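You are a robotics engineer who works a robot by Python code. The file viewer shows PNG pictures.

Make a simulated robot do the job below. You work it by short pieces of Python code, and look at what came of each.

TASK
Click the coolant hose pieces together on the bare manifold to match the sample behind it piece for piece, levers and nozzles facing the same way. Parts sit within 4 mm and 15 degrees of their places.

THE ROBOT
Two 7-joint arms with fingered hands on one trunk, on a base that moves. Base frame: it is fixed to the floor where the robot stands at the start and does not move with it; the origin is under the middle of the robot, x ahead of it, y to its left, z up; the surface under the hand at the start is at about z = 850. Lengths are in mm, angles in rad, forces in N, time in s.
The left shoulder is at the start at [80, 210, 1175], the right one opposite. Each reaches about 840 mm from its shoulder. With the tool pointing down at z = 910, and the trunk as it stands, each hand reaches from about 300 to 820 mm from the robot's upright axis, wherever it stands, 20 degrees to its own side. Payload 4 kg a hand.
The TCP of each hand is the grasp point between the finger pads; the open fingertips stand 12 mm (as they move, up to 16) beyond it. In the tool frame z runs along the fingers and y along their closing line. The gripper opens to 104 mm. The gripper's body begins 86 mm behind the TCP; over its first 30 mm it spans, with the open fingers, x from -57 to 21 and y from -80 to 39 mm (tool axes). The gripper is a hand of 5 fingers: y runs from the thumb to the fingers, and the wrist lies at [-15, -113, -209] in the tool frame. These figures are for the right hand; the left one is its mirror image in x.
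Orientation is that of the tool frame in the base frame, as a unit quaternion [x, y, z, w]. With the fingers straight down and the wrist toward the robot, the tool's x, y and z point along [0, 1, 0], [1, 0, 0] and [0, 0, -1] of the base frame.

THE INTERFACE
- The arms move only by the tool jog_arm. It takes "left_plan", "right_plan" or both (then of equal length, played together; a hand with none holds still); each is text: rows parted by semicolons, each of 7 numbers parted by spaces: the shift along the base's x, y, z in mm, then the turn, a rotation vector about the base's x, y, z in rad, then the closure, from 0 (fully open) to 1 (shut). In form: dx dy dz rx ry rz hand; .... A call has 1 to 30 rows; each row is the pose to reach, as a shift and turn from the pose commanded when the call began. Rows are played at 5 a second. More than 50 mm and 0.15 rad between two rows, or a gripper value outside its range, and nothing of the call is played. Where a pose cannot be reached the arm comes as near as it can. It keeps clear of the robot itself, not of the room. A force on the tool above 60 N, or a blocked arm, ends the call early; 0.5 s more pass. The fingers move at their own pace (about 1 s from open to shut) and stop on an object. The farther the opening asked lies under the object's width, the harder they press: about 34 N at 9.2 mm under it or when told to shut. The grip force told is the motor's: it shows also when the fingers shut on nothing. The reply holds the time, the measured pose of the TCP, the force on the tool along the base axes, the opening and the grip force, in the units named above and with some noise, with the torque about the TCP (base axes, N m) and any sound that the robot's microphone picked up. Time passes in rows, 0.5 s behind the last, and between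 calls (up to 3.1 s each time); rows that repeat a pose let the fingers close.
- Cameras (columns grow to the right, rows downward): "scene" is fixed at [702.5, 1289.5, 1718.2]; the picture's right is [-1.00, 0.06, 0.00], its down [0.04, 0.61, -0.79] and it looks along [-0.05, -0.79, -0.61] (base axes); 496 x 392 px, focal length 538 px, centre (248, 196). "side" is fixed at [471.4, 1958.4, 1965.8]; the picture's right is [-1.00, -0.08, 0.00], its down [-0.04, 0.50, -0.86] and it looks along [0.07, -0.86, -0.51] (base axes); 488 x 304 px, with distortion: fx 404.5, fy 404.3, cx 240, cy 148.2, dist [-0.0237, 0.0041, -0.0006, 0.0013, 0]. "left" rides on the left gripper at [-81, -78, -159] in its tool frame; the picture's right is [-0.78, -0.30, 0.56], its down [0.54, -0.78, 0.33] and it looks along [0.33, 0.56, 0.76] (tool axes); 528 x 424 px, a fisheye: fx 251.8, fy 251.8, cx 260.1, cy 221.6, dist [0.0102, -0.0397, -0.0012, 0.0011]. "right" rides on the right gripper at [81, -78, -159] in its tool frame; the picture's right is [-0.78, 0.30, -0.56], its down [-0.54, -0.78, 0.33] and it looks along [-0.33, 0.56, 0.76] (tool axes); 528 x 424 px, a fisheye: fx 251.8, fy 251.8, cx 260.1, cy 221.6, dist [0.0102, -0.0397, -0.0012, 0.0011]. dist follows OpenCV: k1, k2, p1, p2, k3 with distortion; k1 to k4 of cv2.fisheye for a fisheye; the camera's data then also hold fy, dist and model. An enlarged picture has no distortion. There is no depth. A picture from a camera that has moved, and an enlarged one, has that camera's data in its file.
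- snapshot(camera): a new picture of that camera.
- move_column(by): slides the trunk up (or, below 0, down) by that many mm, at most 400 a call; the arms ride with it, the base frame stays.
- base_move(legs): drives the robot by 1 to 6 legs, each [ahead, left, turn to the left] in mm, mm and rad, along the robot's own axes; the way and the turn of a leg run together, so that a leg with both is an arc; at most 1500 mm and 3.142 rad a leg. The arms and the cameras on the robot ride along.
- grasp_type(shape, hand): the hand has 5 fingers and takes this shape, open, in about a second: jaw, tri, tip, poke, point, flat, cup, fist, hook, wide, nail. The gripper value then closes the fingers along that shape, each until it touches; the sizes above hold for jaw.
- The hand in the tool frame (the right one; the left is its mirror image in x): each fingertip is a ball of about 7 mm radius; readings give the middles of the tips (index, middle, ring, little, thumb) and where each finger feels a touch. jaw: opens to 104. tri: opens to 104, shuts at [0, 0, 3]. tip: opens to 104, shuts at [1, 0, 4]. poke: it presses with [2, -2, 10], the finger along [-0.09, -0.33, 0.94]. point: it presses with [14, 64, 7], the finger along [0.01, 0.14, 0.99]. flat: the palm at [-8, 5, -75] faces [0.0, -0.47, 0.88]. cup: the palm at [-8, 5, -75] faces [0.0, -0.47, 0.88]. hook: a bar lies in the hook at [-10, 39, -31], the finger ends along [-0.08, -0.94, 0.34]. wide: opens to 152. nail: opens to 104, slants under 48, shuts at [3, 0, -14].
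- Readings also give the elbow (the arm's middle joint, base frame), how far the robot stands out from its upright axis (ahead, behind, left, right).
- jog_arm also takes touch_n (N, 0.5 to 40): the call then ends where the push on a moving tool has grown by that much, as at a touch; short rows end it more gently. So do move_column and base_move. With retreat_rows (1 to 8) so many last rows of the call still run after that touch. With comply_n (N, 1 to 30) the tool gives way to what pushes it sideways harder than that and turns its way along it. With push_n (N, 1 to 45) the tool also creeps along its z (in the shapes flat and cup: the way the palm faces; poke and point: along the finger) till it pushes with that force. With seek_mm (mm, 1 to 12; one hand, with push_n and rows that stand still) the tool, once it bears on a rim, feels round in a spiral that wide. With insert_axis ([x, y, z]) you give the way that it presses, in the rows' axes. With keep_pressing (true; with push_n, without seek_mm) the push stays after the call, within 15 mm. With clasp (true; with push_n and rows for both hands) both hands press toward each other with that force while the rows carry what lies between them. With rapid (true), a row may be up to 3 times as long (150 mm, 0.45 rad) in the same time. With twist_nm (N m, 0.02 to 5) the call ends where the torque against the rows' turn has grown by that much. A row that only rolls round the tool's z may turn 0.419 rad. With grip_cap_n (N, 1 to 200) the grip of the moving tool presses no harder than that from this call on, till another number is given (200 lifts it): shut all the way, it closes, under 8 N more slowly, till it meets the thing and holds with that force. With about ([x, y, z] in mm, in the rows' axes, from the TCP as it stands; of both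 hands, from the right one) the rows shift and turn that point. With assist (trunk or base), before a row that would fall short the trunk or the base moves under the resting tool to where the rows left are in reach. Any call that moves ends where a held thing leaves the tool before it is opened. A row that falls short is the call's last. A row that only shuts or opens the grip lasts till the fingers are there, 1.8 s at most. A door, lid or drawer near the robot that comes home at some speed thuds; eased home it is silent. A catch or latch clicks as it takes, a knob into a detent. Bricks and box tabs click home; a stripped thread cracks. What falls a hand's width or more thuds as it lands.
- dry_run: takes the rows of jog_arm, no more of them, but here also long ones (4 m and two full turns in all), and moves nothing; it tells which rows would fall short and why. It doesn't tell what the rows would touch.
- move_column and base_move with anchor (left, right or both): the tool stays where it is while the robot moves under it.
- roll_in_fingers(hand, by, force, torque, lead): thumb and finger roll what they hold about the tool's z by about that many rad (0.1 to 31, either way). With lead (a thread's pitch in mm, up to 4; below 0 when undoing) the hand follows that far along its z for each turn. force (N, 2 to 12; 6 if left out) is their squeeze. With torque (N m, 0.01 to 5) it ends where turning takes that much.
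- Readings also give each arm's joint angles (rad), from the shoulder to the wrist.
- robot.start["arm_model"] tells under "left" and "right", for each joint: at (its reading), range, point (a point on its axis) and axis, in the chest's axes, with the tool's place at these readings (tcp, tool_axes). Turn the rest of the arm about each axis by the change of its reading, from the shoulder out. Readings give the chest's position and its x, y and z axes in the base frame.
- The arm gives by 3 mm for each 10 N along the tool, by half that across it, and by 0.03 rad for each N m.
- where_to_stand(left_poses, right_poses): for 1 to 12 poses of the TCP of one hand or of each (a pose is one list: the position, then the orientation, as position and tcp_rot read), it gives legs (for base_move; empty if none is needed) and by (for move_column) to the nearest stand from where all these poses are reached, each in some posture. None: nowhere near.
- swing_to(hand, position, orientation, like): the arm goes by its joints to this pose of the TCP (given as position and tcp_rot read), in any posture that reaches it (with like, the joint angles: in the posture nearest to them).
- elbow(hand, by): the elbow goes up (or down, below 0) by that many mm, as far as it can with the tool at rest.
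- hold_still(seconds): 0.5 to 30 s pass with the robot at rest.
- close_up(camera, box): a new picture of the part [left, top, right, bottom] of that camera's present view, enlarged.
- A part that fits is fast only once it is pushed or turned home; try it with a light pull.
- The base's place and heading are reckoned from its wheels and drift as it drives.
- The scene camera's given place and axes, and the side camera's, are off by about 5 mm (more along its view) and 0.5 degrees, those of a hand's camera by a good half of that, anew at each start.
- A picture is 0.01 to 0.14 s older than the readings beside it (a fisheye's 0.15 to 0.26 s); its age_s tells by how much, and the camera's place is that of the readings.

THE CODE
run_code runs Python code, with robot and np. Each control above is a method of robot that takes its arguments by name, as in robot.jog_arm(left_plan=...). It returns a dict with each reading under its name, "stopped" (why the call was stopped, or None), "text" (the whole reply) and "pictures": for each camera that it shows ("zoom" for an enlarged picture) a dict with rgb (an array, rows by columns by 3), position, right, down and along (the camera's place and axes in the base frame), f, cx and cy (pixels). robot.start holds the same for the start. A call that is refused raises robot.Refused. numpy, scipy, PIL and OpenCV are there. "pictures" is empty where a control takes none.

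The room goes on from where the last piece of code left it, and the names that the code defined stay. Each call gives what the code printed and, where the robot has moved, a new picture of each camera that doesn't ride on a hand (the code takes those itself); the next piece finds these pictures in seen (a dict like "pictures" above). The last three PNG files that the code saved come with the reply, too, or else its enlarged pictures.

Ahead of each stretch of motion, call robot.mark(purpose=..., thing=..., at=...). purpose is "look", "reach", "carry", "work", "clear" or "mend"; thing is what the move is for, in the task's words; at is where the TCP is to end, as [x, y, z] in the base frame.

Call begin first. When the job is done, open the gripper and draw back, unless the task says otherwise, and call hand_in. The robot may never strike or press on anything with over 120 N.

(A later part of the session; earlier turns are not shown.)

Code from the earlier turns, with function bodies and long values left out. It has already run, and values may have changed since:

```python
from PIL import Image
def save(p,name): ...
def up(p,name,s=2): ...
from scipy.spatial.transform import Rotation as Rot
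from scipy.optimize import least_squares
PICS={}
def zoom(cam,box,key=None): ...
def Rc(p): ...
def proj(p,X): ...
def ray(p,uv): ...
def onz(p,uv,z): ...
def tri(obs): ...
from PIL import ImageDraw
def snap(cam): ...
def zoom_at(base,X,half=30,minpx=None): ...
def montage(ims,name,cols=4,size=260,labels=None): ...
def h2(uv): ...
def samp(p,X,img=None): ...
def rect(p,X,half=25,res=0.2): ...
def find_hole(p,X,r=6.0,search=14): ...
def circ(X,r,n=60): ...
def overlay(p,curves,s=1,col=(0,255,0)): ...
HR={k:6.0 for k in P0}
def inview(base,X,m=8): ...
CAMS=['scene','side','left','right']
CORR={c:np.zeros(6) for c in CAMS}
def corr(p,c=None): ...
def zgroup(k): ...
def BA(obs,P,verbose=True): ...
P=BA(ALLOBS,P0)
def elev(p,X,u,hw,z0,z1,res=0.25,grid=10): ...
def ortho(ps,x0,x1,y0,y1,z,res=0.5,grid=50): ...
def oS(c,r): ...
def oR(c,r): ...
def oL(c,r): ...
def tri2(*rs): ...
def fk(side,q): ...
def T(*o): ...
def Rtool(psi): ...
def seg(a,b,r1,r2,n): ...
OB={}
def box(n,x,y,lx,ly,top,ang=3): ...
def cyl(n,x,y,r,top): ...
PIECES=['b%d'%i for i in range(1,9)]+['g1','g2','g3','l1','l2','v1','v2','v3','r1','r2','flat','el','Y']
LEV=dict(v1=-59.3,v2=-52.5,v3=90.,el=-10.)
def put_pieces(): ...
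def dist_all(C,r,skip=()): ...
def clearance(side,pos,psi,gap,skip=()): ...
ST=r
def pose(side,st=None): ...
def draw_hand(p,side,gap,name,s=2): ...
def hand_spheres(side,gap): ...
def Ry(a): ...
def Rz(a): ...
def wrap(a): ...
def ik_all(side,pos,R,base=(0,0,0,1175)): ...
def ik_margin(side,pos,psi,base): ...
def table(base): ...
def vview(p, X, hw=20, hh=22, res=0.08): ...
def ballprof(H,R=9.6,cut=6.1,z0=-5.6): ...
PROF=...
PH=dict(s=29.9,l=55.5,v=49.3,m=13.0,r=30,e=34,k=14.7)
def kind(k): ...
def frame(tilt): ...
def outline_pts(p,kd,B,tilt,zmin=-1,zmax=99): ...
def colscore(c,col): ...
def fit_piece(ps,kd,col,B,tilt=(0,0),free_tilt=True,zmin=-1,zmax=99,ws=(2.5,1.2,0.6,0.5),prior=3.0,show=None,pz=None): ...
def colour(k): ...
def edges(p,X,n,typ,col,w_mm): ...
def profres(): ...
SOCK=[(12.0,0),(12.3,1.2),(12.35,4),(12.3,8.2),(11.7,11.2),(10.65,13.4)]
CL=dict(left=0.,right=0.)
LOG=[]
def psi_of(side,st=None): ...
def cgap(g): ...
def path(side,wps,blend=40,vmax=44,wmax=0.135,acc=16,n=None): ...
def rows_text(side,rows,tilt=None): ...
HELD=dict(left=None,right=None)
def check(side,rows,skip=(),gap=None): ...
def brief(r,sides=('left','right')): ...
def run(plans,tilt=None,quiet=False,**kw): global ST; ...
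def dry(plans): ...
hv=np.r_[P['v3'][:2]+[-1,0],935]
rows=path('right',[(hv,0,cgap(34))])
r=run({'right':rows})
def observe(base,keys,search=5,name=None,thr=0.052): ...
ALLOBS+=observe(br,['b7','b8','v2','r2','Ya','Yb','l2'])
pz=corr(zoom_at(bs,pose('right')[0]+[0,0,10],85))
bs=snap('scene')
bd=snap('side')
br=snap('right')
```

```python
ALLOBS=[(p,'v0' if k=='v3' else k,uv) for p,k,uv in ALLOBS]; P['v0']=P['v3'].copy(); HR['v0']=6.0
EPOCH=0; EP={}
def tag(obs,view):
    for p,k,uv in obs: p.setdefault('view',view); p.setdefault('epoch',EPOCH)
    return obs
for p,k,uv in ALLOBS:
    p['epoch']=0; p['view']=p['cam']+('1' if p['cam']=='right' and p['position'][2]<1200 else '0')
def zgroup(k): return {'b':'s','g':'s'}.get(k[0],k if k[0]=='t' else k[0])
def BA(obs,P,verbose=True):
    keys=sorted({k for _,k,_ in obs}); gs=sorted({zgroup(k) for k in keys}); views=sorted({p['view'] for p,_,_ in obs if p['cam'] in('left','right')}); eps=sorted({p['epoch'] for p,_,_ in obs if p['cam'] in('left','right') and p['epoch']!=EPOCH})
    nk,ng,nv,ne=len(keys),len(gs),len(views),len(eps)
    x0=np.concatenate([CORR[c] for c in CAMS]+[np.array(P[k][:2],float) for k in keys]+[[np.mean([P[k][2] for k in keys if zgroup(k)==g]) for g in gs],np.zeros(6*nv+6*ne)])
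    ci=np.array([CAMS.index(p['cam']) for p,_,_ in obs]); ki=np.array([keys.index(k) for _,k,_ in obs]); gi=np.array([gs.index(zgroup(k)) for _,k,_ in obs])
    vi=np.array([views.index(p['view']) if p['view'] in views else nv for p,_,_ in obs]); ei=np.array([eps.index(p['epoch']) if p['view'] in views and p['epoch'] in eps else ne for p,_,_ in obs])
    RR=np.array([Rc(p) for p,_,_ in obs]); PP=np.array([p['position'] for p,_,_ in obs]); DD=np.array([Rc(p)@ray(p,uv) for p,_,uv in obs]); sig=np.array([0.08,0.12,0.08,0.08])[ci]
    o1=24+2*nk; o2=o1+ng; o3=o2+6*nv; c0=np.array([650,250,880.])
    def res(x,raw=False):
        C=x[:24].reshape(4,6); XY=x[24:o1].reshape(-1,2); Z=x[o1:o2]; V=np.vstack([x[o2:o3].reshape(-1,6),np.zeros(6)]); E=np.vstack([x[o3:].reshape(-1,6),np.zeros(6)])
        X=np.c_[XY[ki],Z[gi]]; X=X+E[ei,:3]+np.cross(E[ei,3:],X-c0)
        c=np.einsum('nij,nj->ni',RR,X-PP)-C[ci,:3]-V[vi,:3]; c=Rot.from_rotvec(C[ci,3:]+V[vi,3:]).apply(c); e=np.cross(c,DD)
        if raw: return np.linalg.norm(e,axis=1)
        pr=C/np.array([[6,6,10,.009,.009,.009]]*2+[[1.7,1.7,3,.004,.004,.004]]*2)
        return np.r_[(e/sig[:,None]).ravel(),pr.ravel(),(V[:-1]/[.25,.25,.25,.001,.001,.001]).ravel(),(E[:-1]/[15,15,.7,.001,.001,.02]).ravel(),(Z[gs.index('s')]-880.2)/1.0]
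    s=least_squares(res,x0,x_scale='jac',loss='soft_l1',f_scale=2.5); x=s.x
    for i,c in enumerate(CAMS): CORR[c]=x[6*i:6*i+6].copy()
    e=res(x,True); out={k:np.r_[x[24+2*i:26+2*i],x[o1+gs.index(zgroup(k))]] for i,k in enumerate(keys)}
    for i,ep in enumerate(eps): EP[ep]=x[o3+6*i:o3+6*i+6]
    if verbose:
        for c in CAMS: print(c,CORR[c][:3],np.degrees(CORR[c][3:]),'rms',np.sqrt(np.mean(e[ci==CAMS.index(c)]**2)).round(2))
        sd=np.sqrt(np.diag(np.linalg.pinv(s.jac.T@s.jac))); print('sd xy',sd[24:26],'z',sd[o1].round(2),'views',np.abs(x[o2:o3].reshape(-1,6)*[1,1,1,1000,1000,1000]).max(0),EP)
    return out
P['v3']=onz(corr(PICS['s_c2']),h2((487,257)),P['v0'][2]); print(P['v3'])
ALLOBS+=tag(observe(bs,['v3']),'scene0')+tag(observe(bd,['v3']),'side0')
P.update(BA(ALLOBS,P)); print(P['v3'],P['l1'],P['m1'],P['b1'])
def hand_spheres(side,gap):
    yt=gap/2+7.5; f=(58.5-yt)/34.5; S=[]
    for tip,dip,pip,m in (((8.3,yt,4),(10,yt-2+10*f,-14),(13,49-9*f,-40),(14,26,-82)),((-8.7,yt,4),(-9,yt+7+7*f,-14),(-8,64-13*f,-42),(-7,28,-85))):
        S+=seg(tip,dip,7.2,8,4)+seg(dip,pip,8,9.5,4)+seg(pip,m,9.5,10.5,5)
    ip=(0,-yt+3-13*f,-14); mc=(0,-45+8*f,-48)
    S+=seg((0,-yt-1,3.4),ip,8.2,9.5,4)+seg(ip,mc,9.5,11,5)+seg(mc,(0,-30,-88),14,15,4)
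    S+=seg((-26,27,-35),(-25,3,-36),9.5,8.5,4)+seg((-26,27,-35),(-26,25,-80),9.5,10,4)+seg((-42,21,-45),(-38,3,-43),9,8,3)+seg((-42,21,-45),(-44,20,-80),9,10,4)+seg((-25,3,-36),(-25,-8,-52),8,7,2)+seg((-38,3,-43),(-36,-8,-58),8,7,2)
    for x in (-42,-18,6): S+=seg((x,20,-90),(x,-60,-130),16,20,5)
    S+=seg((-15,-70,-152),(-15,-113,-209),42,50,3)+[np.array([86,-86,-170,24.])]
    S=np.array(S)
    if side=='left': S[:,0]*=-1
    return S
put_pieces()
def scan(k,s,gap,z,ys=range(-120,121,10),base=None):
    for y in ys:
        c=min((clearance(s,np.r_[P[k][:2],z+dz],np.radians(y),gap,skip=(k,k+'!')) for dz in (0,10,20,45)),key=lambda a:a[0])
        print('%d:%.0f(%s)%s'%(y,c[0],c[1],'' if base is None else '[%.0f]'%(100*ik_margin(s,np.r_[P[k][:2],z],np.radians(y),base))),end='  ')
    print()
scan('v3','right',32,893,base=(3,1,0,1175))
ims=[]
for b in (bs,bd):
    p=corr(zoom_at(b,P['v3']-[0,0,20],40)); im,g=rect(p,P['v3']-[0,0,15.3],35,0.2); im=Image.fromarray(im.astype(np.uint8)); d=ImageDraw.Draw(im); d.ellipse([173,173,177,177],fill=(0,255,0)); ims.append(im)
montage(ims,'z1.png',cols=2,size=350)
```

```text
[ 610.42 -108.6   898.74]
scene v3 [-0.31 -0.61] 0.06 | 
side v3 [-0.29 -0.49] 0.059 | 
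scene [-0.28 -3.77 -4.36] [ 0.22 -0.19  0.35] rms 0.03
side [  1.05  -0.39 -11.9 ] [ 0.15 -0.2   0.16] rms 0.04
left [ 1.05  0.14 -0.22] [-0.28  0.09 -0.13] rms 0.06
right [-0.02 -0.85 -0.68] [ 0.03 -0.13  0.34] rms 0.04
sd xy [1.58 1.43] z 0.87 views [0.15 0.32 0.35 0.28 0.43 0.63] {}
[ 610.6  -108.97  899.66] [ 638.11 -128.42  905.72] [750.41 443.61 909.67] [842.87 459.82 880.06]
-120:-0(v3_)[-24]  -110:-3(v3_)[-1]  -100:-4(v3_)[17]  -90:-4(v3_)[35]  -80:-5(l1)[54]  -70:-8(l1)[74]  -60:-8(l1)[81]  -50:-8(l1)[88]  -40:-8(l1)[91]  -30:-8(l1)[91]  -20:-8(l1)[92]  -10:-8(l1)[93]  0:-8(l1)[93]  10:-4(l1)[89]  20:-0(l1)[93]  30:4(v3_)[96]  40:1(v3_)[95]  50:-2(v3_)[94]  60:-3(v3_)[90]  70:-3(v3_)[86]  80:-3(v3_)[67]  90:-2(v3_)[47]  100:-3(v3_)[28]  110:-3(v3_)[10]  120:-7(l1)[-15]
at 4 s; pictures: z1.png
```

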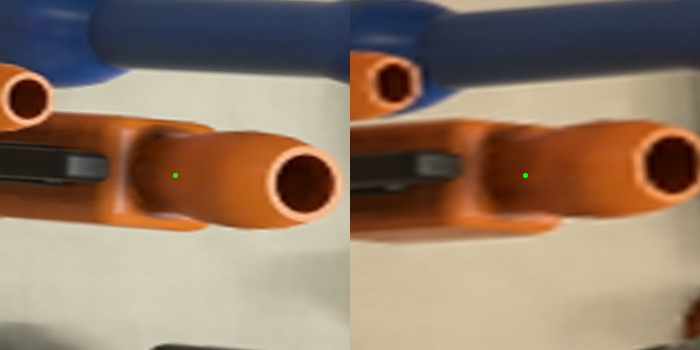

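```python
LEV['v3']=85.
def put_pieces():
    for k in PIECES:
        x,y,z=P[k]
        if k=='flat': box(k,x,y,38,8,z,10.3); cyl(k+'_',x,y,12.5,872)
        elif k=='Y': box(k,x,y,64,18,z,9.8); cyl(k+'_',x,y,12.5,866)
        elif k[0]=='v': cyl(k,x,y,9.6,z); box(k+'__',x,y,22,22,885,LEV[k])
        elif k[0]=='r': cyl(k,x,y,5,z); cyl(k+'__',x,y,9.5,864)
        else: cyl(k,x,y,9.6,z); cyl(k+'__',x,y,12.4,864)
        if k in LEV: a=np.radians(LEV[k]); cyl(k+'_',x+20*np.cos(a),y+20*np.sin(a),5 if k!='el' else 7,885 if k!='el' else 880)
    for k in ['m1','m2','m3']: cyl(k,P[k][0],P[k][1],13,P[k][2])
def take_out(k):
    PIECES.remove(k)
    for n in [k,k+'_',k+'__']: OB.pop(n,None)
put_pieces()
def scan(k,s,gap,z,ys=range(-120,121,10),base=None):
    for y in ys:
        c=min((clearance(s,np.r_[P[k][:2],z+dz],np.radians(y),gap,skip=(k,)) for dz in (0,10,20,45)),key=lambda a:a[0])
        print('%d:%.0f(%s)%s'%(y,c[0],c[1],'' if base is None else '[%.0f]'%(100*ik_margin(s,np.r_[P[k][:2],z],np.radians(y),base))),end='  ')
    print()
scan('l1','right',33,872,range(0,100,5),base=(3,1,0,1175))
scan('l1','right',33,897,range(0,100,5),base=(3,1,0,1175))
```

```text
0:-1(v3__)[97]  5:2(v3__)[94]  10:4(v3__)[95]  15:6(v3__)[98]  20:8(v3__)[98]  25:10(v3__)[100]  30:12(v3__)[101]  35:14(v3__)[99]  40:15(v3__)[98]  45:17(v3__)[97]  50:18(v3__)[92]  55:16(v3__)[83]  60:14(v3__)[74]  65:11(v3__)[65]  70:9(v3__)[55]  75:6(v3__)[45]  80:4(v3__)[36]  85:1(v3__)[26]  90:-2(v3__)[16]  95:-5(v3__)[6]  
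0:1(v3)[93]  5:4(v3)[89]  10:6(v3)[90]  15:8(v3)[93]  20:10(v3__)[94]  25:12(v3__)[95]  30:14(v3__)[96]  35:15(v3__)[95]  40:17(v3__)[94]  45:18(v3__)[93]  50:19(v3__)[92]  55:17(v3__)[87]  60:15(v3__)[78]  65:13(v3__)[68]  70:11(v3__)[59]  75:9(v3__)[49]  80:7(v3__)[39]  85:5(v3)[29]  90:3(v3)[20]  95:0(v3)[10]
at 4 s; pictures: none, as the robot has not moved
```

```python
def gpos(k,psi,z,off=1.5): a=np.radians(psi); return np.r_[P[k][:2]-off*np.array([np.cos(a),np.sin(a)]),z]
rows=path('right',[(gpos('l1',40,935),40,None,14),(gpos('l1',40,916),40,None)]); print(check('right',rows),dry({'right':rows}))
robot.mark(purpose='reach',thing='long blue hose piece',at=list(gpos('l1',40,874)))
r=run({'right':rows})
br=snap('right'); bs=snap('scene'); up(br,'z1.png')
o=observe(br,['b7','b8','v2','r2','Ya','Yb','l2','l1','v3','r1','g3']); o2=observe(bs,['l1','v3'])
pz=corr(zoom_at(bs,pose('right')[0]+[0,0,0],75)); draw_hand(pz,'right',33,'z2.png')
```

```text
((np.float64(8.9), 'l1', 8), (999, '', 0)) ['every row is in reach']
t 6.6 stopped None ["right joints allow a turn about the tool's z of: [2.443, -1.047]"]
  right [637.7, -130.4, 916.2] psi 39.9 lean [ 0.42 -0.19] F [0.0, 0.0, 0.3] T [0.0, 0.01, 0.01] gap 32.9 grip 0.1 elbow [302.9, -306.8, 994.2] q [ 0.36  0.99 -0.67  1.16  0.84 -1.36 -0.37]
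right b7 [-0.52  1.97] 0.059 | right b8 [0.09 1.17] 0.059 | right v2 [0.   1.29] 0.058 | right r2 [-0.45  1.71] 0.059 | right Ya [-0.67  1.89] 0.058 | right Yb [-0.52  1.88] 0.058 | right l2 [-0.23  2.17] 0.06 | right l1 [-0.59  2.19] 0.058 | right v3 [-0.48  2.22] 0.058 | right r1 [-0.36  2.66] 0.059 | right g3 [-0.5   2.62] 0.059 | 
scene l1 [ 0.   -0.04] 0.06 | scene v3 [-0.02  0.03] 0.06 |
at 7 s; pictures: scene, side, z1.png, z2.png
```

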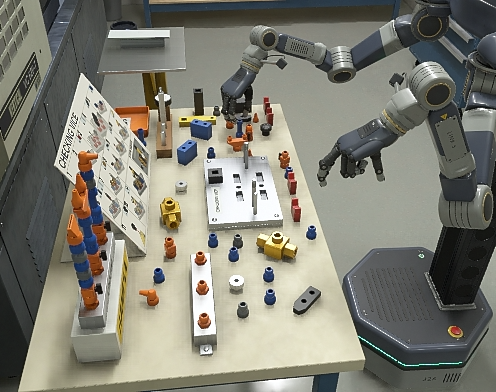

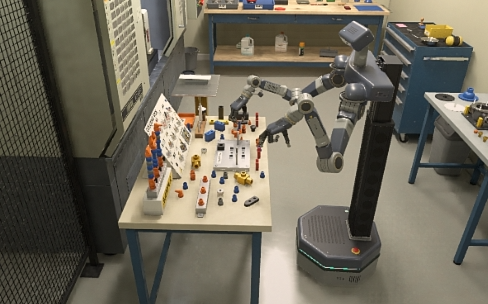

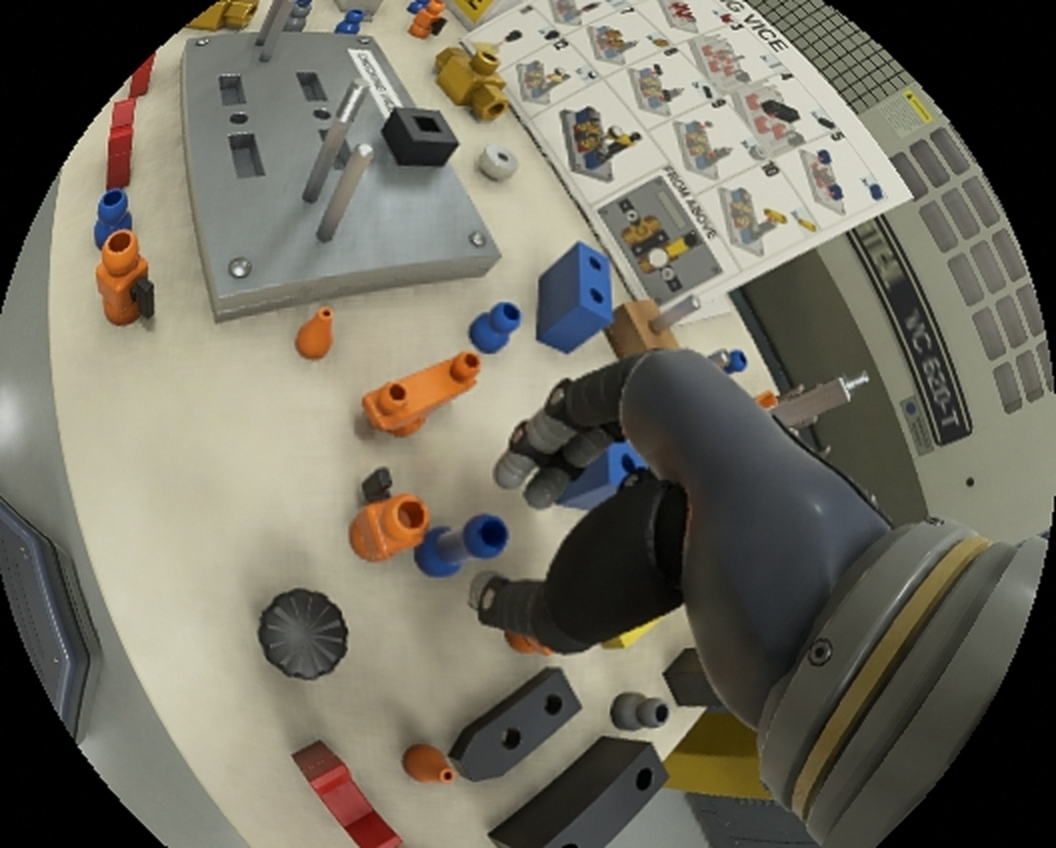

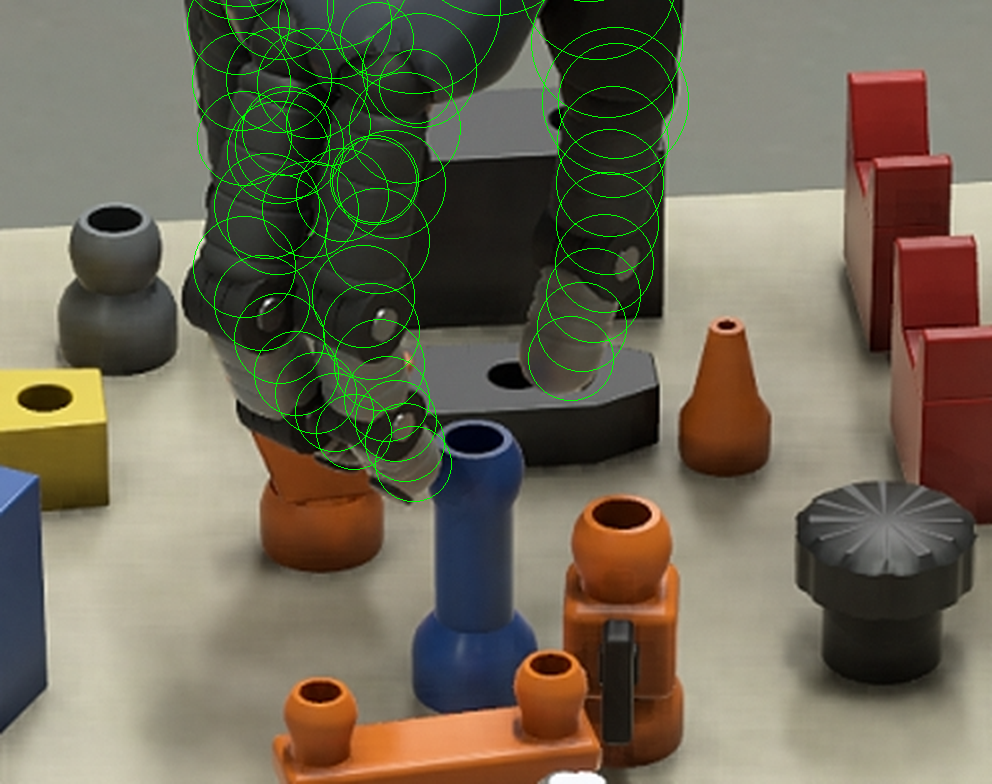

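```python
ALLOBS+=tag(o,'right2'); P.update(BA(ALLOBS,P)); print(P['l1'],P['m1'],P['v2'])
def local_off(base,obs):
    # mean offset (robot frame) between what this hand picture sees and the map
    return np.array([onz(corr(p),uv,P[k][2])-P[k] for p,k,uv in obs])
print(local_off(br,o)[:,:2].T)
t,R=pose('right'); tips=np.array(r['right_fingertips']); print(tips)
pz=corr(zoom_at(br,t,42)); 
im=Image.fromarray(pz['rgb']).resize((1056,1056),Image.LANCZOS); d=ImageDraw.Draw(im)
for tp,rad in zip(tips[[0,1,4]],(7,7,8)):
    X=t+R@tp; u,v=(proj(pz,X)[0]+.5)*2; rr=rad*pz['f']/((X-pz['position'])@pz['along'])*2; d.ellipse([u-rr,v-rr,u+rr,v+rr],outline=(0,255,0))
im.save('z1.png')
```

```text
scene [ 0.98 -3.65 -5.74] [ 0.22 -0.25  0.31] rms 0.04
side [  1.35  -0.23 -14.08] [ 0.15 -0.26  0.13] rms 0.04
left [ 0.7   2.62 -1.74] [-0.31  0.07 -0.19] rms 0.07
right [-0.93  0.93 -3.16] [ 0.08 -0.08  0.28] rms 0.04
sd xy [0.57 0.53] z 0.85 views [0.33 0.44 0.62 0.37 1.07 0.5 ] {}
[ 634.95 -127.96  905.91] [748.05 444.35 909.93] [515.7   41.25 899.88]
[[ 0.03  0.31  0.26  0.02 -0.08  0.01  0.27 -0.02  0.02  0.08  0.01]
 [ 0.02 -0.38 -0.31 -0.1  -0.01 -0.01  0.13  0.13  0.12  0.36  0.3 ]]
[[  8.3  23.5   4.4]
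 [ -9.1  24.    3.7]
 [-24.4  -8.  -54.4]
 [-36.2  -7.3 -62.1]
 [ -0.2 -25.3   3.4]]
at 7 s; pictures: z1.png
```

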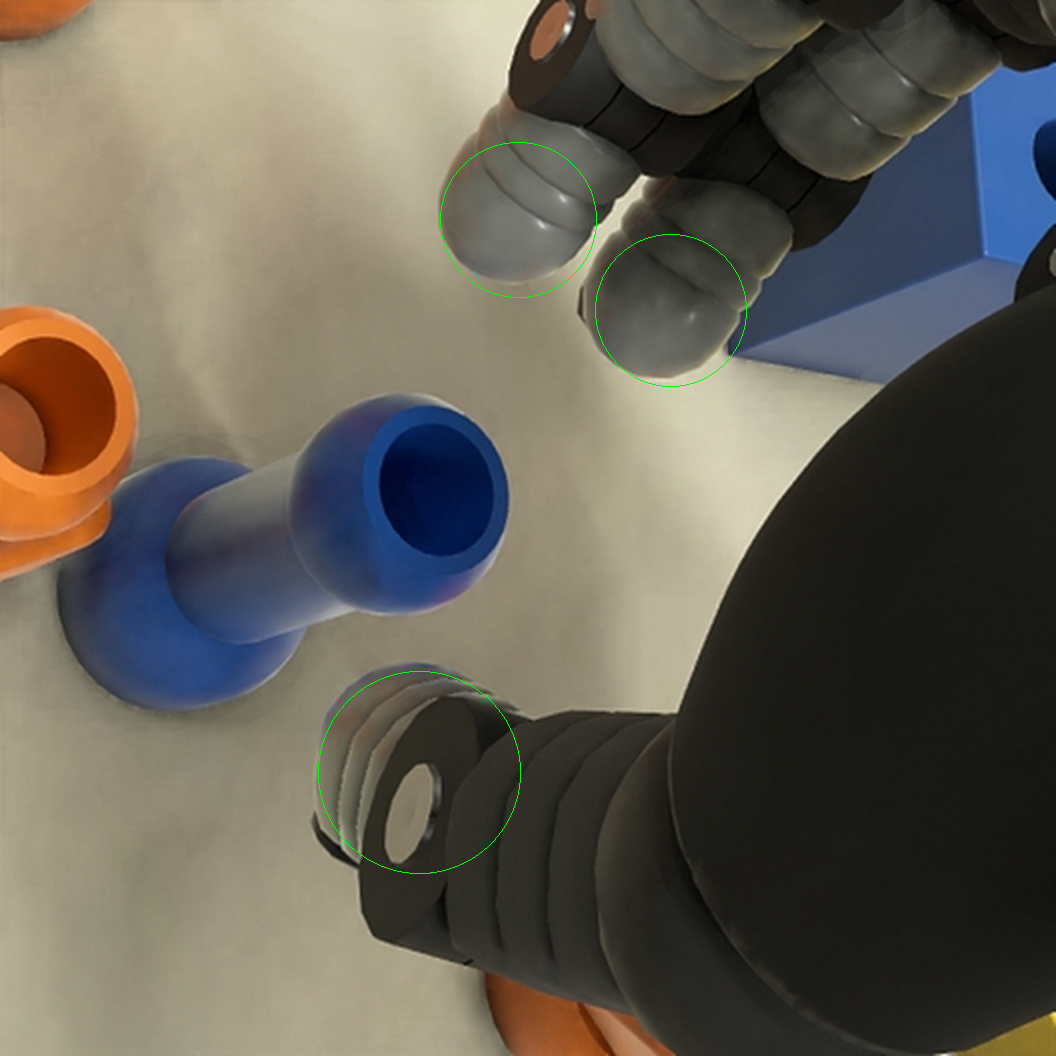

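```python
put_pieces()
rows=path('right',[(gpos('l1',40,874),40,None)],acc=9); print(rows,check('right',rows,skip=('l1',)))
rows=np.vstack([rows,rows[-1],np.r_[rows[-1,:4],1.0]])
r=run({'right':rows}); print(r['right_fingertips']); print(r['text'])
br=snap('right'); bs=snap('scene'); t,R=pose('right')
pz=corr(zoom_at(br,t,45)); up(pz,'z1.png'); up(zoom_at(bs,t,55),'z2.png')
```

```text
[[ 637.35 -130.27  912.42    0.7     0.67]
 [ 636.42 -129.91  902.34    0.7     0.67]
 [ 634.96 -129.36  886.6     0.7     0.67]
 [ 634.09 -129.03  877.15    0.7     0.67]
 [ 633.8  -128.92  874.      0.7     0.67]] ((np.float64(17.0), 'v3__', 4), (999, '', 0))
t 9.3 stopped None ["right joints allow a turn about the tool's z of: [2.443, -1.047]"]
  right [631.7, -128.8, 875.5] psi 39.8 lean [-0.2  -0.16] F [0.3, -0.8, 1.0] T [-0.01, 0.0, -0.01] gap 8.3 grip 25.8 elbow [288.0, -302.0, 976.6] q [ 0.37  0.9  -0.68  1.16  0.8  -1.28 -0.41]
[[8.8, 7.3, 3.4], [-9.0, 12.1, 3.8], [-24.4, -8.0, -54.4], [-36.2, -7.3, -62.1], [-0.1, -13.8, 3.4]]
t: 9.3
left_position: [433.4, 418.6, 1081.2]
left_tcp_rot: [0.707, 0.707, -0.002, 0.001]
left_wrist_force: [-0.1, 0.0, -0.7]
left_mean force: [0.03, 0.06, 0.12]
left_wrist_torque: [0.03, 0.04, 0.01]
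left_finger_gap: 101.9
left_grasp_force: 0.1
left_shape: tri
left_fingertips: [[-6.9, 58.3, 3.2], [9.0, 58.7, 3.7], [25.7, -6.6, -55.5], [36.3, -8.4, -61.9], [0.0, -60.6, 1.7]]
left_joint angles: [1.103, 1.091, -0.426, 1.782, 0.944, -2.014, -0.017]
left_elbow: [189.5, 445.8, 1021.5]
right_position: [631.7, -128.8, 875.5]
right_tcp_rot: [0.424, 0.906, 0.002, 0.001]
right_wrist_force: [0.3, -0.8, 1.0]
right_mean force: [0.04, 0.16, 0.44]
right_wrist_torque: [-0.01, 0.0, -0.01]
right_finger_gap: 8.3
right_grasp_force: 25.8
right_shape: tri
right_fingertips: [[8.8, 7.3, 3.4], [-9.0, 12.1, 3.8], [-24.4, -8.0, -54.4], [-36.2, -7.3, -62.1], [-0.1, -13.8, 3.4]]
right_touch: [[4.9, 4.1, 4.4], [-5.6, 6.3, 3.2], -, -, [-1.8, -7.9, 3.3]]
right_joint angles: [0.368, 0.902, -0.684, 1.161, 0.803, -1.285, -0.407]
right_elbow: [288.0, -302.0, 976.6]
right joints allow a turn about the tool's z of: [2.443, -1.047]
trunk travel left (down, up): [-550.0, 290.0]
robot x, y, heading: [1.7, 1.4, 0.005]
stands out: [690.0, 270.0, 513.0, 371.0]
chest position: [3.1, 1.0, 1174.8]
chest axes: [[1.0, 0.0, -0.0027], [0.0, 1.0, -0.0008], [0.0027, 0.0008, 1.0]]
at 9 s; pictures: scene, side, z1.png, z2.png
```

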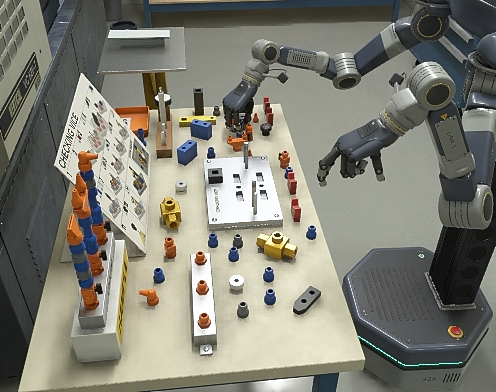

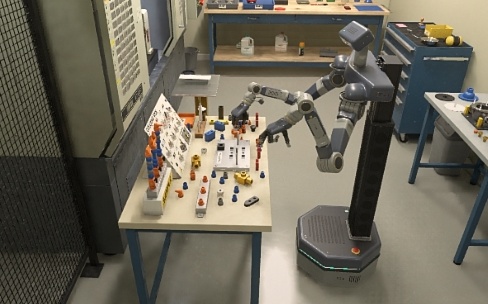

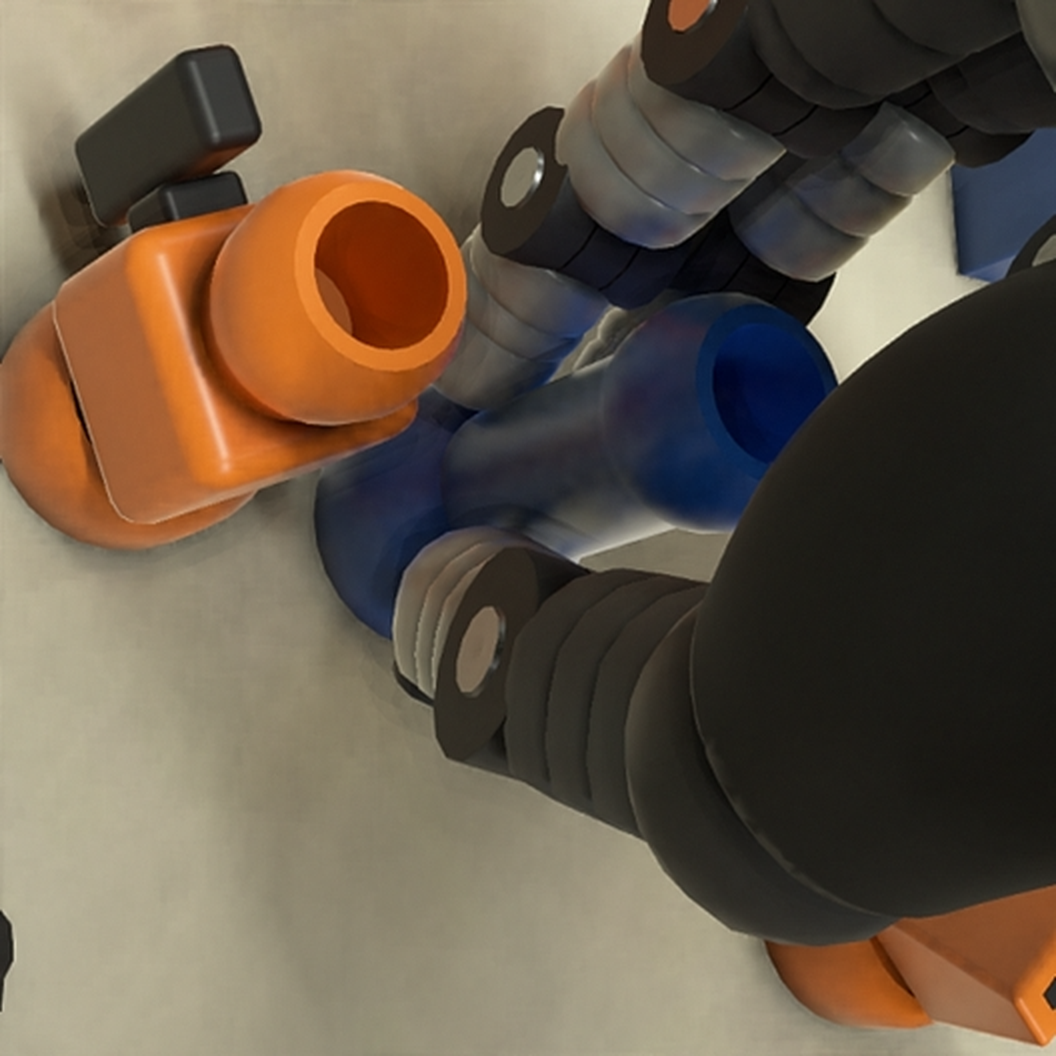

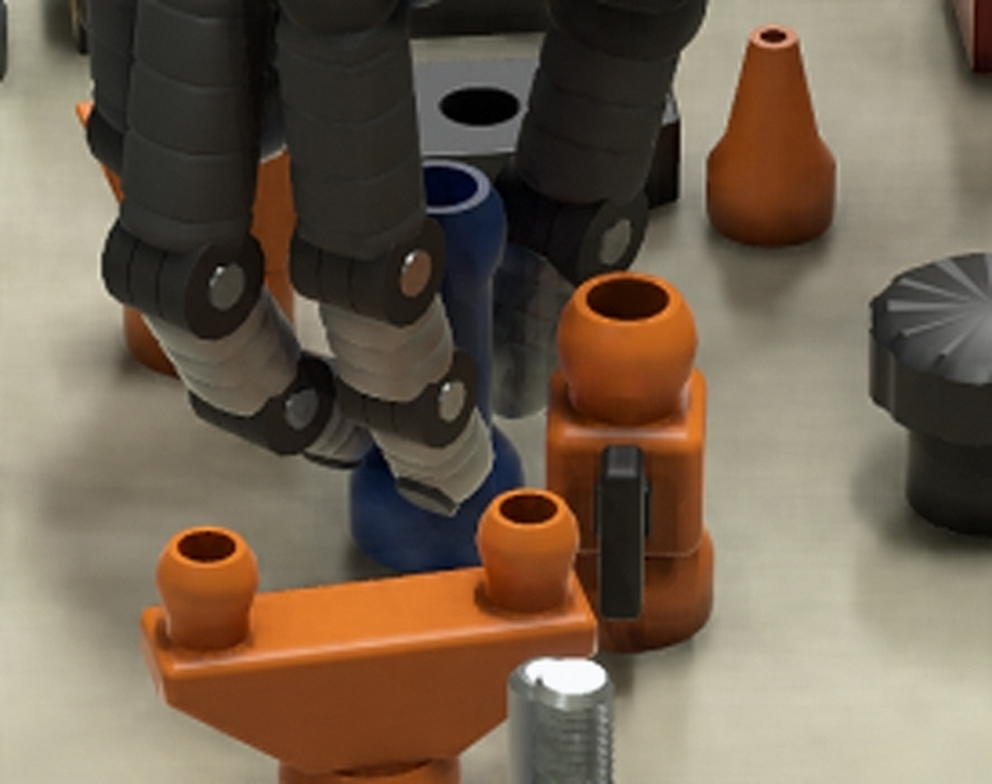

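```python
INH={}
def measure_held(side,k,cams=None,name='z1.png',guess=None,tilt0=None,zmax=99,ws=(2.5,1.2,0.6,0.5),zmin=-1):
    t,R=pose(side); kd=kind(k)
    Bt,ax=INH[side] if guess is None else (np.array(guess,float),np.array([0,0,-1.]))
    B=t+R@Bt; a=R@ax; ps=[]
    for c in (cams or [side,'scene']):
        b=snap(c); z=zoom_at(b,B+[0,0,PH[kd]/2],PH[kd]/2+14); ps.append(corr(z))
    sh=[]; B2,tl,q=fit_piece(ps,kd,colour(k),B,tilt=a[:2],show=sh,zmax=zmax,zmin=zmin,ws=ws)
    INH[side]=(R.T@(B2-t),R.T@frame(tl)[:,2])
    print('held',k,'bottom',B2,'lean',np.degrees(tl),'in tool',INH[side][0],np.degrees(INH[side][1][:2]),q)
    if name: montage(sh,name,cols=len(sh),size=330)
    return B2,tl,sh
measure_held('right','l1',guess=[-2.3,-1,25.5],name=None)
take_out('l1'); HELD['right']=('l1',26,12.5)
t,R=pose('right')
rows=path('right',[(t+[0,0,95],None,None,35),([490,-300,1050],15,None)]); print(check('right',rows),dry({'right':rows}))
scan('v2','left',33,893,range(0,70,5),base=(3,1,0,1175))
robot.mark(purpose='carry',thing='long blue hose piece',at=[490,-300,1050])
r=run({'right':rows}); print(r['right_fingertips'],r.get('right_touch'))
measure_held('right','l1',cams=['right','scene','side'])
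rowsL=path('left',[(gpos('v2',37.5,975),37.5,cgap(33),45),(gpos('v2',37.5,915),37.5,cgap(33))]); print(check('left',rowsL),dry({'left':rowsL}))
```

```text
held l1 bottom [ 633.18 -129.57  851.12] lean [-0.13  0.92] in tool [-1.54  0.53 24.38] [0.78 0.75] [(33, 158), (53, 156)]
((np.float64(11.2), 'v3__', 0), (np.float64(2.9), 'v3__', 0)) ['every row is in reach']
0:24(plate)[69]  5:25(plate)[66]  10:25(plate)[64]  15:24(plate)[59]  20:24(plate)[55]  25:24(plate)[54]  30:24(b8)[51]  35:21(b8)[49]  40:20(b8)[47]  45:18(b8)[44]  50:16(b8)[45]  55:15(b8)[41]  60:13(b8)[42]  65:12(b8)[40]  
t 11.8 stopped None ["right joints allow a turn about the tool's z of: [1.396, -1.92]"]
  right [492.2, -300.4, 1049.4] psi 15.5 lean [ 0.02 -0.16] F [1.1, -0.1, -0.2] T [0.0, -0.01, 0.0] gap 6.1 grip 21.9 elbow [228.3, -413.5, 1007.1] q [ 0.89  1.05 -0.6   1.8   0.96 -1.87  0.03]
[[6.1, -4.7, -2.4], [-6.0, 15.7, 5.4], [-23.8, -3.5, -66.7], [-36.9, -5.3, -70.4], [-2.1, -7.0, 0.5]] [None, [-6.3, 10.7, 4.4], None, None, [-2.6, -3.1, 1.6]]
held l1 bottom [ 491.46 -299.98 1026.35] lean [3.08 1.81] in tool [ 0.54 -0.61 23.05] [1.08 3.48] [(40, 159), (21, 157), (22, 154)]
((np.float64(11.0), 'v2', 12), (999, '', 0)) ['every row is in reach']
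at 12 s; pictures: scene, side, z1.png
```

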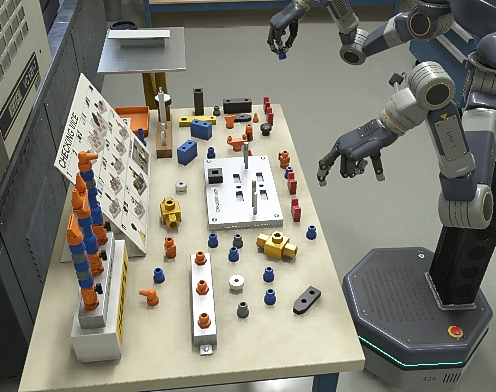

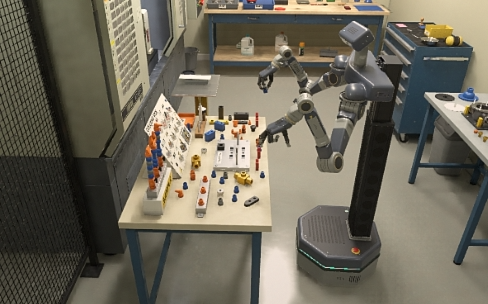

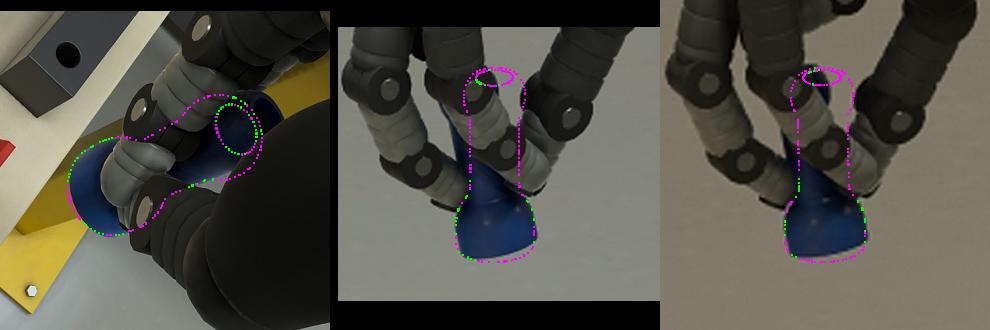

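```python
t,R=pose('right')
bs=snap('scene'); br=snap('right'); bl=snap('left')
up(zoom_at(bs,t,55),'z1.png'); up(zoom_at(br,t,45),'z2.png')
INH['right']=(R.T@np.array([-1.5,0,-23]),R.T@np.array([.22,0.05,.97]))
measure_held('right','l1',cams=['right','scene','side'],name='z3.png',ws=(4,3,2,1.2,.6,.5))
```

```text
held l1 bottom [ 490.37 -299.28 1027.32] lean [13.38 -2.66] in tool [ 1.5  -1.48 22.08] [-5.93 12.08] [(42, 157), (49, 156), (29, 154)]
at 12 s; pictures: z1.png, z2.png, z3.png
```

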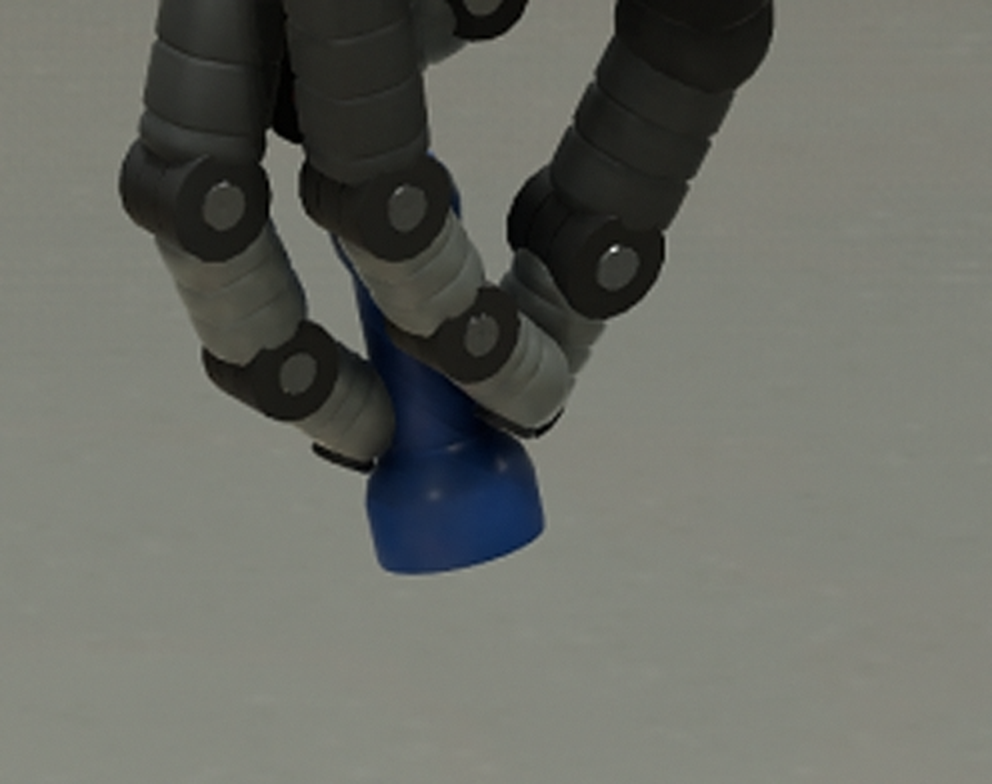

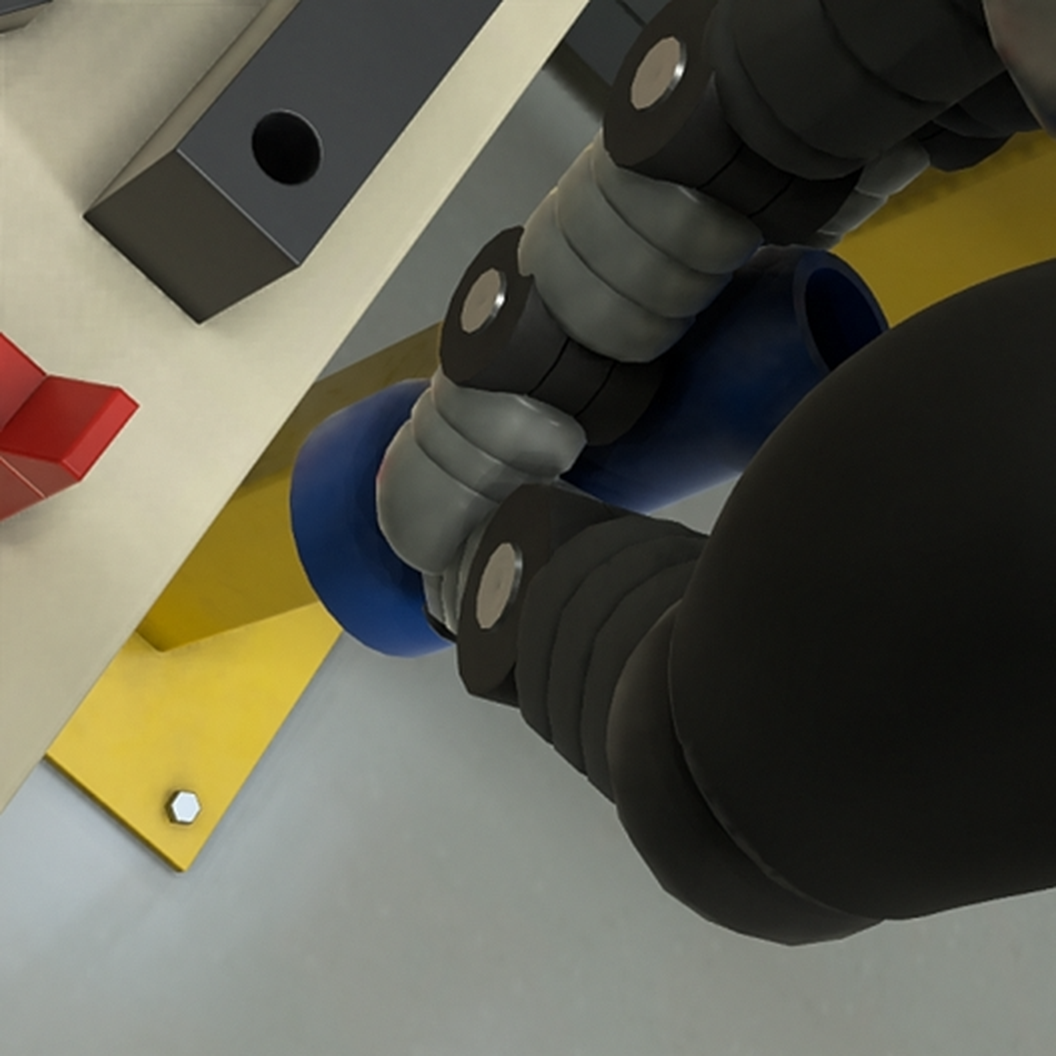

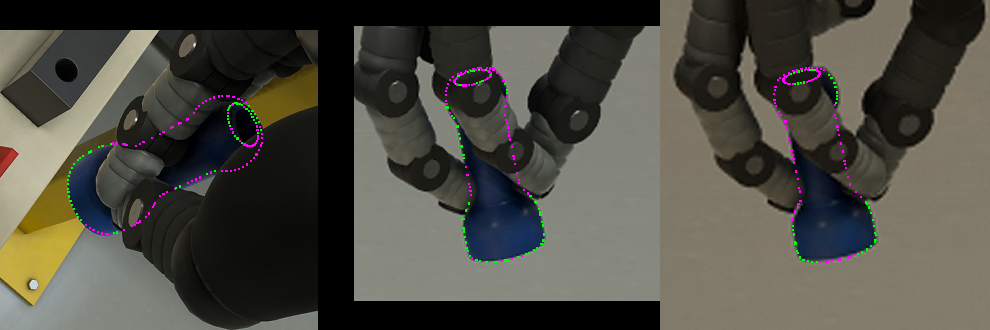

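```python
def draw_tips(p,side,name=None,s=2,extra=[]):
    t,R=pose(side); im=Image.fromarray(p['rgb']); im=im.resize((im.width*s,im.height*s),Image.LANCZOS); d=ImageDraw.Draw(im)
    for tp,rad,c in zip(np.array(ST[side+'_fingertips'])[[0,1,4]],(7,7,8),[(0,255,0),(255,255,0),(255,0,0)]):
        X=t+R@tp; u,v=(proj(p,X)[0]+.5)*s; rr=rad*p['f']/((X-p['position'])@p['along'])*s; d.ellipse([u-rr,v-rr,u+rr,v+rr],outline=c)
    for c in extra: d.line([tuple(x) for x in (proj(p,c)+.5)*s],fill=(0,255,255))
    if name: im.save(name)
    return im
t,R=pose('right'); B=t+R@INH['right'][0]; a=R@INH['right'][1]; Rf=frame(a[:2])
ex=[circ([0,0,z],rr)@Rf.T+B for z,rr in [(0,12),(8,12.3),(20,7.6),(55.8,5.75),(55.8,7.4)]]
draw_tips(corr(zoom_at(bs,t,50)),'right','z1.png',extra=ex); draw_tips(corr(zoom_at(br,t,40)),'right','z2.png',extra=ex)
```

```text
at 12 s; pictures: z1.png, z2.png
```

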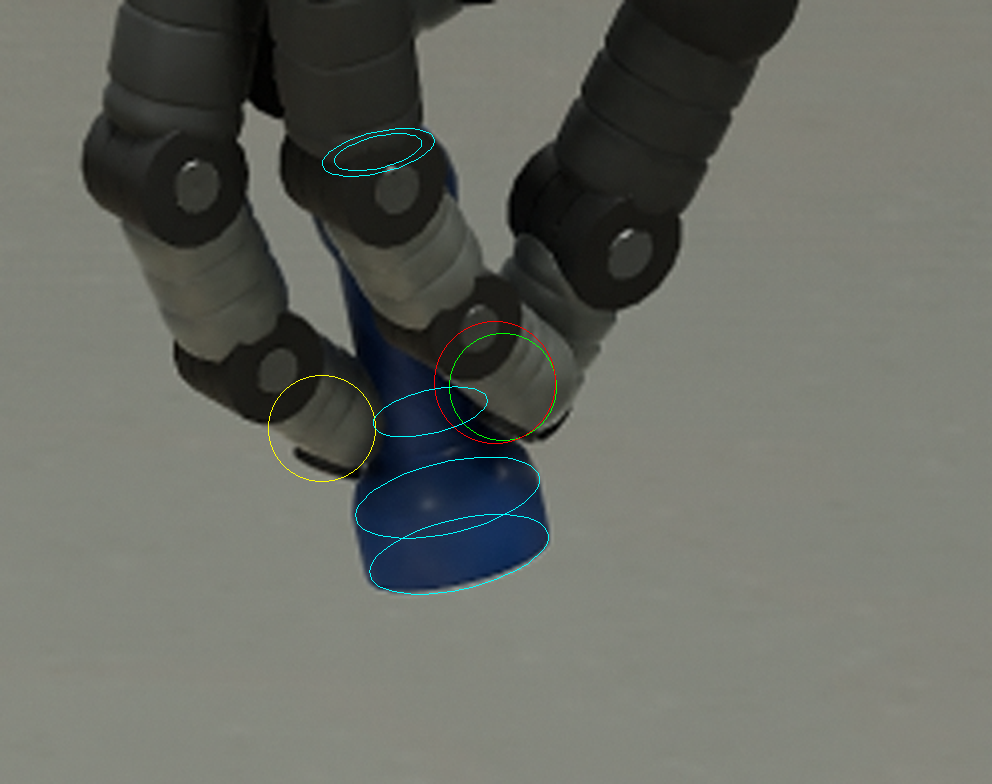

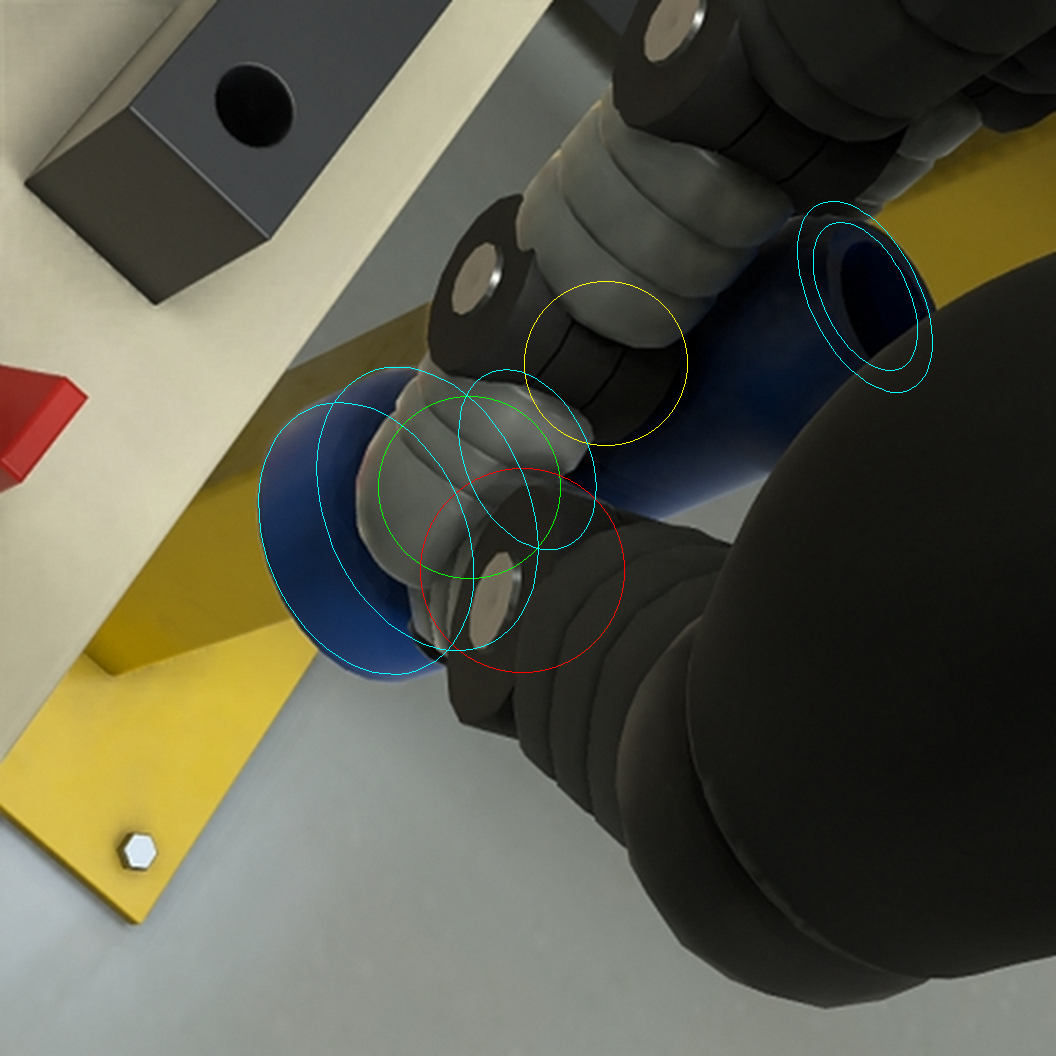

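```python
INH['right']=(np.array([1.5,-1.3,22.3]),np.array([-.15,.21,-.966]))
measure_held('right','l1',cams=['right','scene','side'],name='z3.png',ws=(1.5,1.2,.8,.6,.5))
def upright_R(side,psi):
    # tool orientation at heading psi (deg) that makes the held piece's axis vertical
    R=Rtool(np.radians(psi)); a=R@INH[side][1]; a/=np.linalg.norm(a); ax=np.cross(a,[0,0,1.]); ang=np.arcsin(np.linalg.norm(ax))
    rv=ax/np.linalg.norm(ax)*ang if ang>1e-6 else np.zeros(3)
    return Rot.from_rotvec(rv).as_matrix()@R, np.array([rv[1],-rv[0]])
Ru,tl=upright_R('right',10); spot=np.array([537,-52,849.9]); tcp=spot-Ru@INH['right'][0]; print(tcp,np.degrees(tl))
S=hand_spheres('right',34); d=dist_all(S[:,:3]@Ru.T+tcp,S[:,3]); print(sorted((round(v),k) for k,v in d.items())[:4], (S[:,:3]@Ru.T+tcp)[:,2].min())
rows=path('right',[(tcp+[0,0,110],10,None,60),(tcp+[0,0,10],10,None)],vmax=36); print(check('right',rows))
robot.mark(purpose='mend',thing='long blue hose piece: stand it upright again',at=list(tcp))
r=run({'right':rows},tilt={'right':tl}); print(r['right_fingertips'],r.get('right_touch'))
_=measure_held('right','l1',cams=['right','scene','side'],name='z1.png')
```

```text
held l1 bottom [ 490.34 -298.87 1027.39] lean [13.5  -5.53] in tool [ 1.91 -1.39 22.02] [-8.69 11.42] [(51, 156), (59, 157), (47, 155)]
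[533.73 -51.08 871.78] [-12.9    6.65]
[(36, 'Y'), (43, 'v3_'), (46, 'plate'), (46, 'v3__')] 863.4068996755406
((np.float64(31.9), 'Y', 11), (np.float64(54.4), 'knob', 11))
t 14.6 stopped None ["right joints allow a turn about the tool's z of: [1.047, -3.665]"]
  right [532.2, -49.2, 883.4] psi 10.6 lean [-12.76   6.91] F [1.1, 0.4, 1.3] T [0.0, -0.01, 0.02] gap 5.4 grip 23.8 elbow [251.0, -308.2, 946.8] q [ 0.43  0.74 -1.28  1.77  0.03 -1.43  0.76]
[[6.1, -4.7, -2.4], [-8.0, 13.7, 4.2], [-23.8, -3.5, -66.7], [-36.9, -5.3, -70.4], [-0.4, -8.3, 1.8]] [[1.8, -1.4, 3.0], [-6.0, 9.5, 4.7], None, None, [-0.7, -4.6, 3.1]]
held l1 bottom [538.29 -51.47 859.52] lean [-5.52 -1.3 ] in tool [ 0.6   0.7  24.73] [-9.34  5.82] [(31, 156), (53, 156), (35, 154)]
at 15 s; pictures: scene, side, z3.png, z1.png
```

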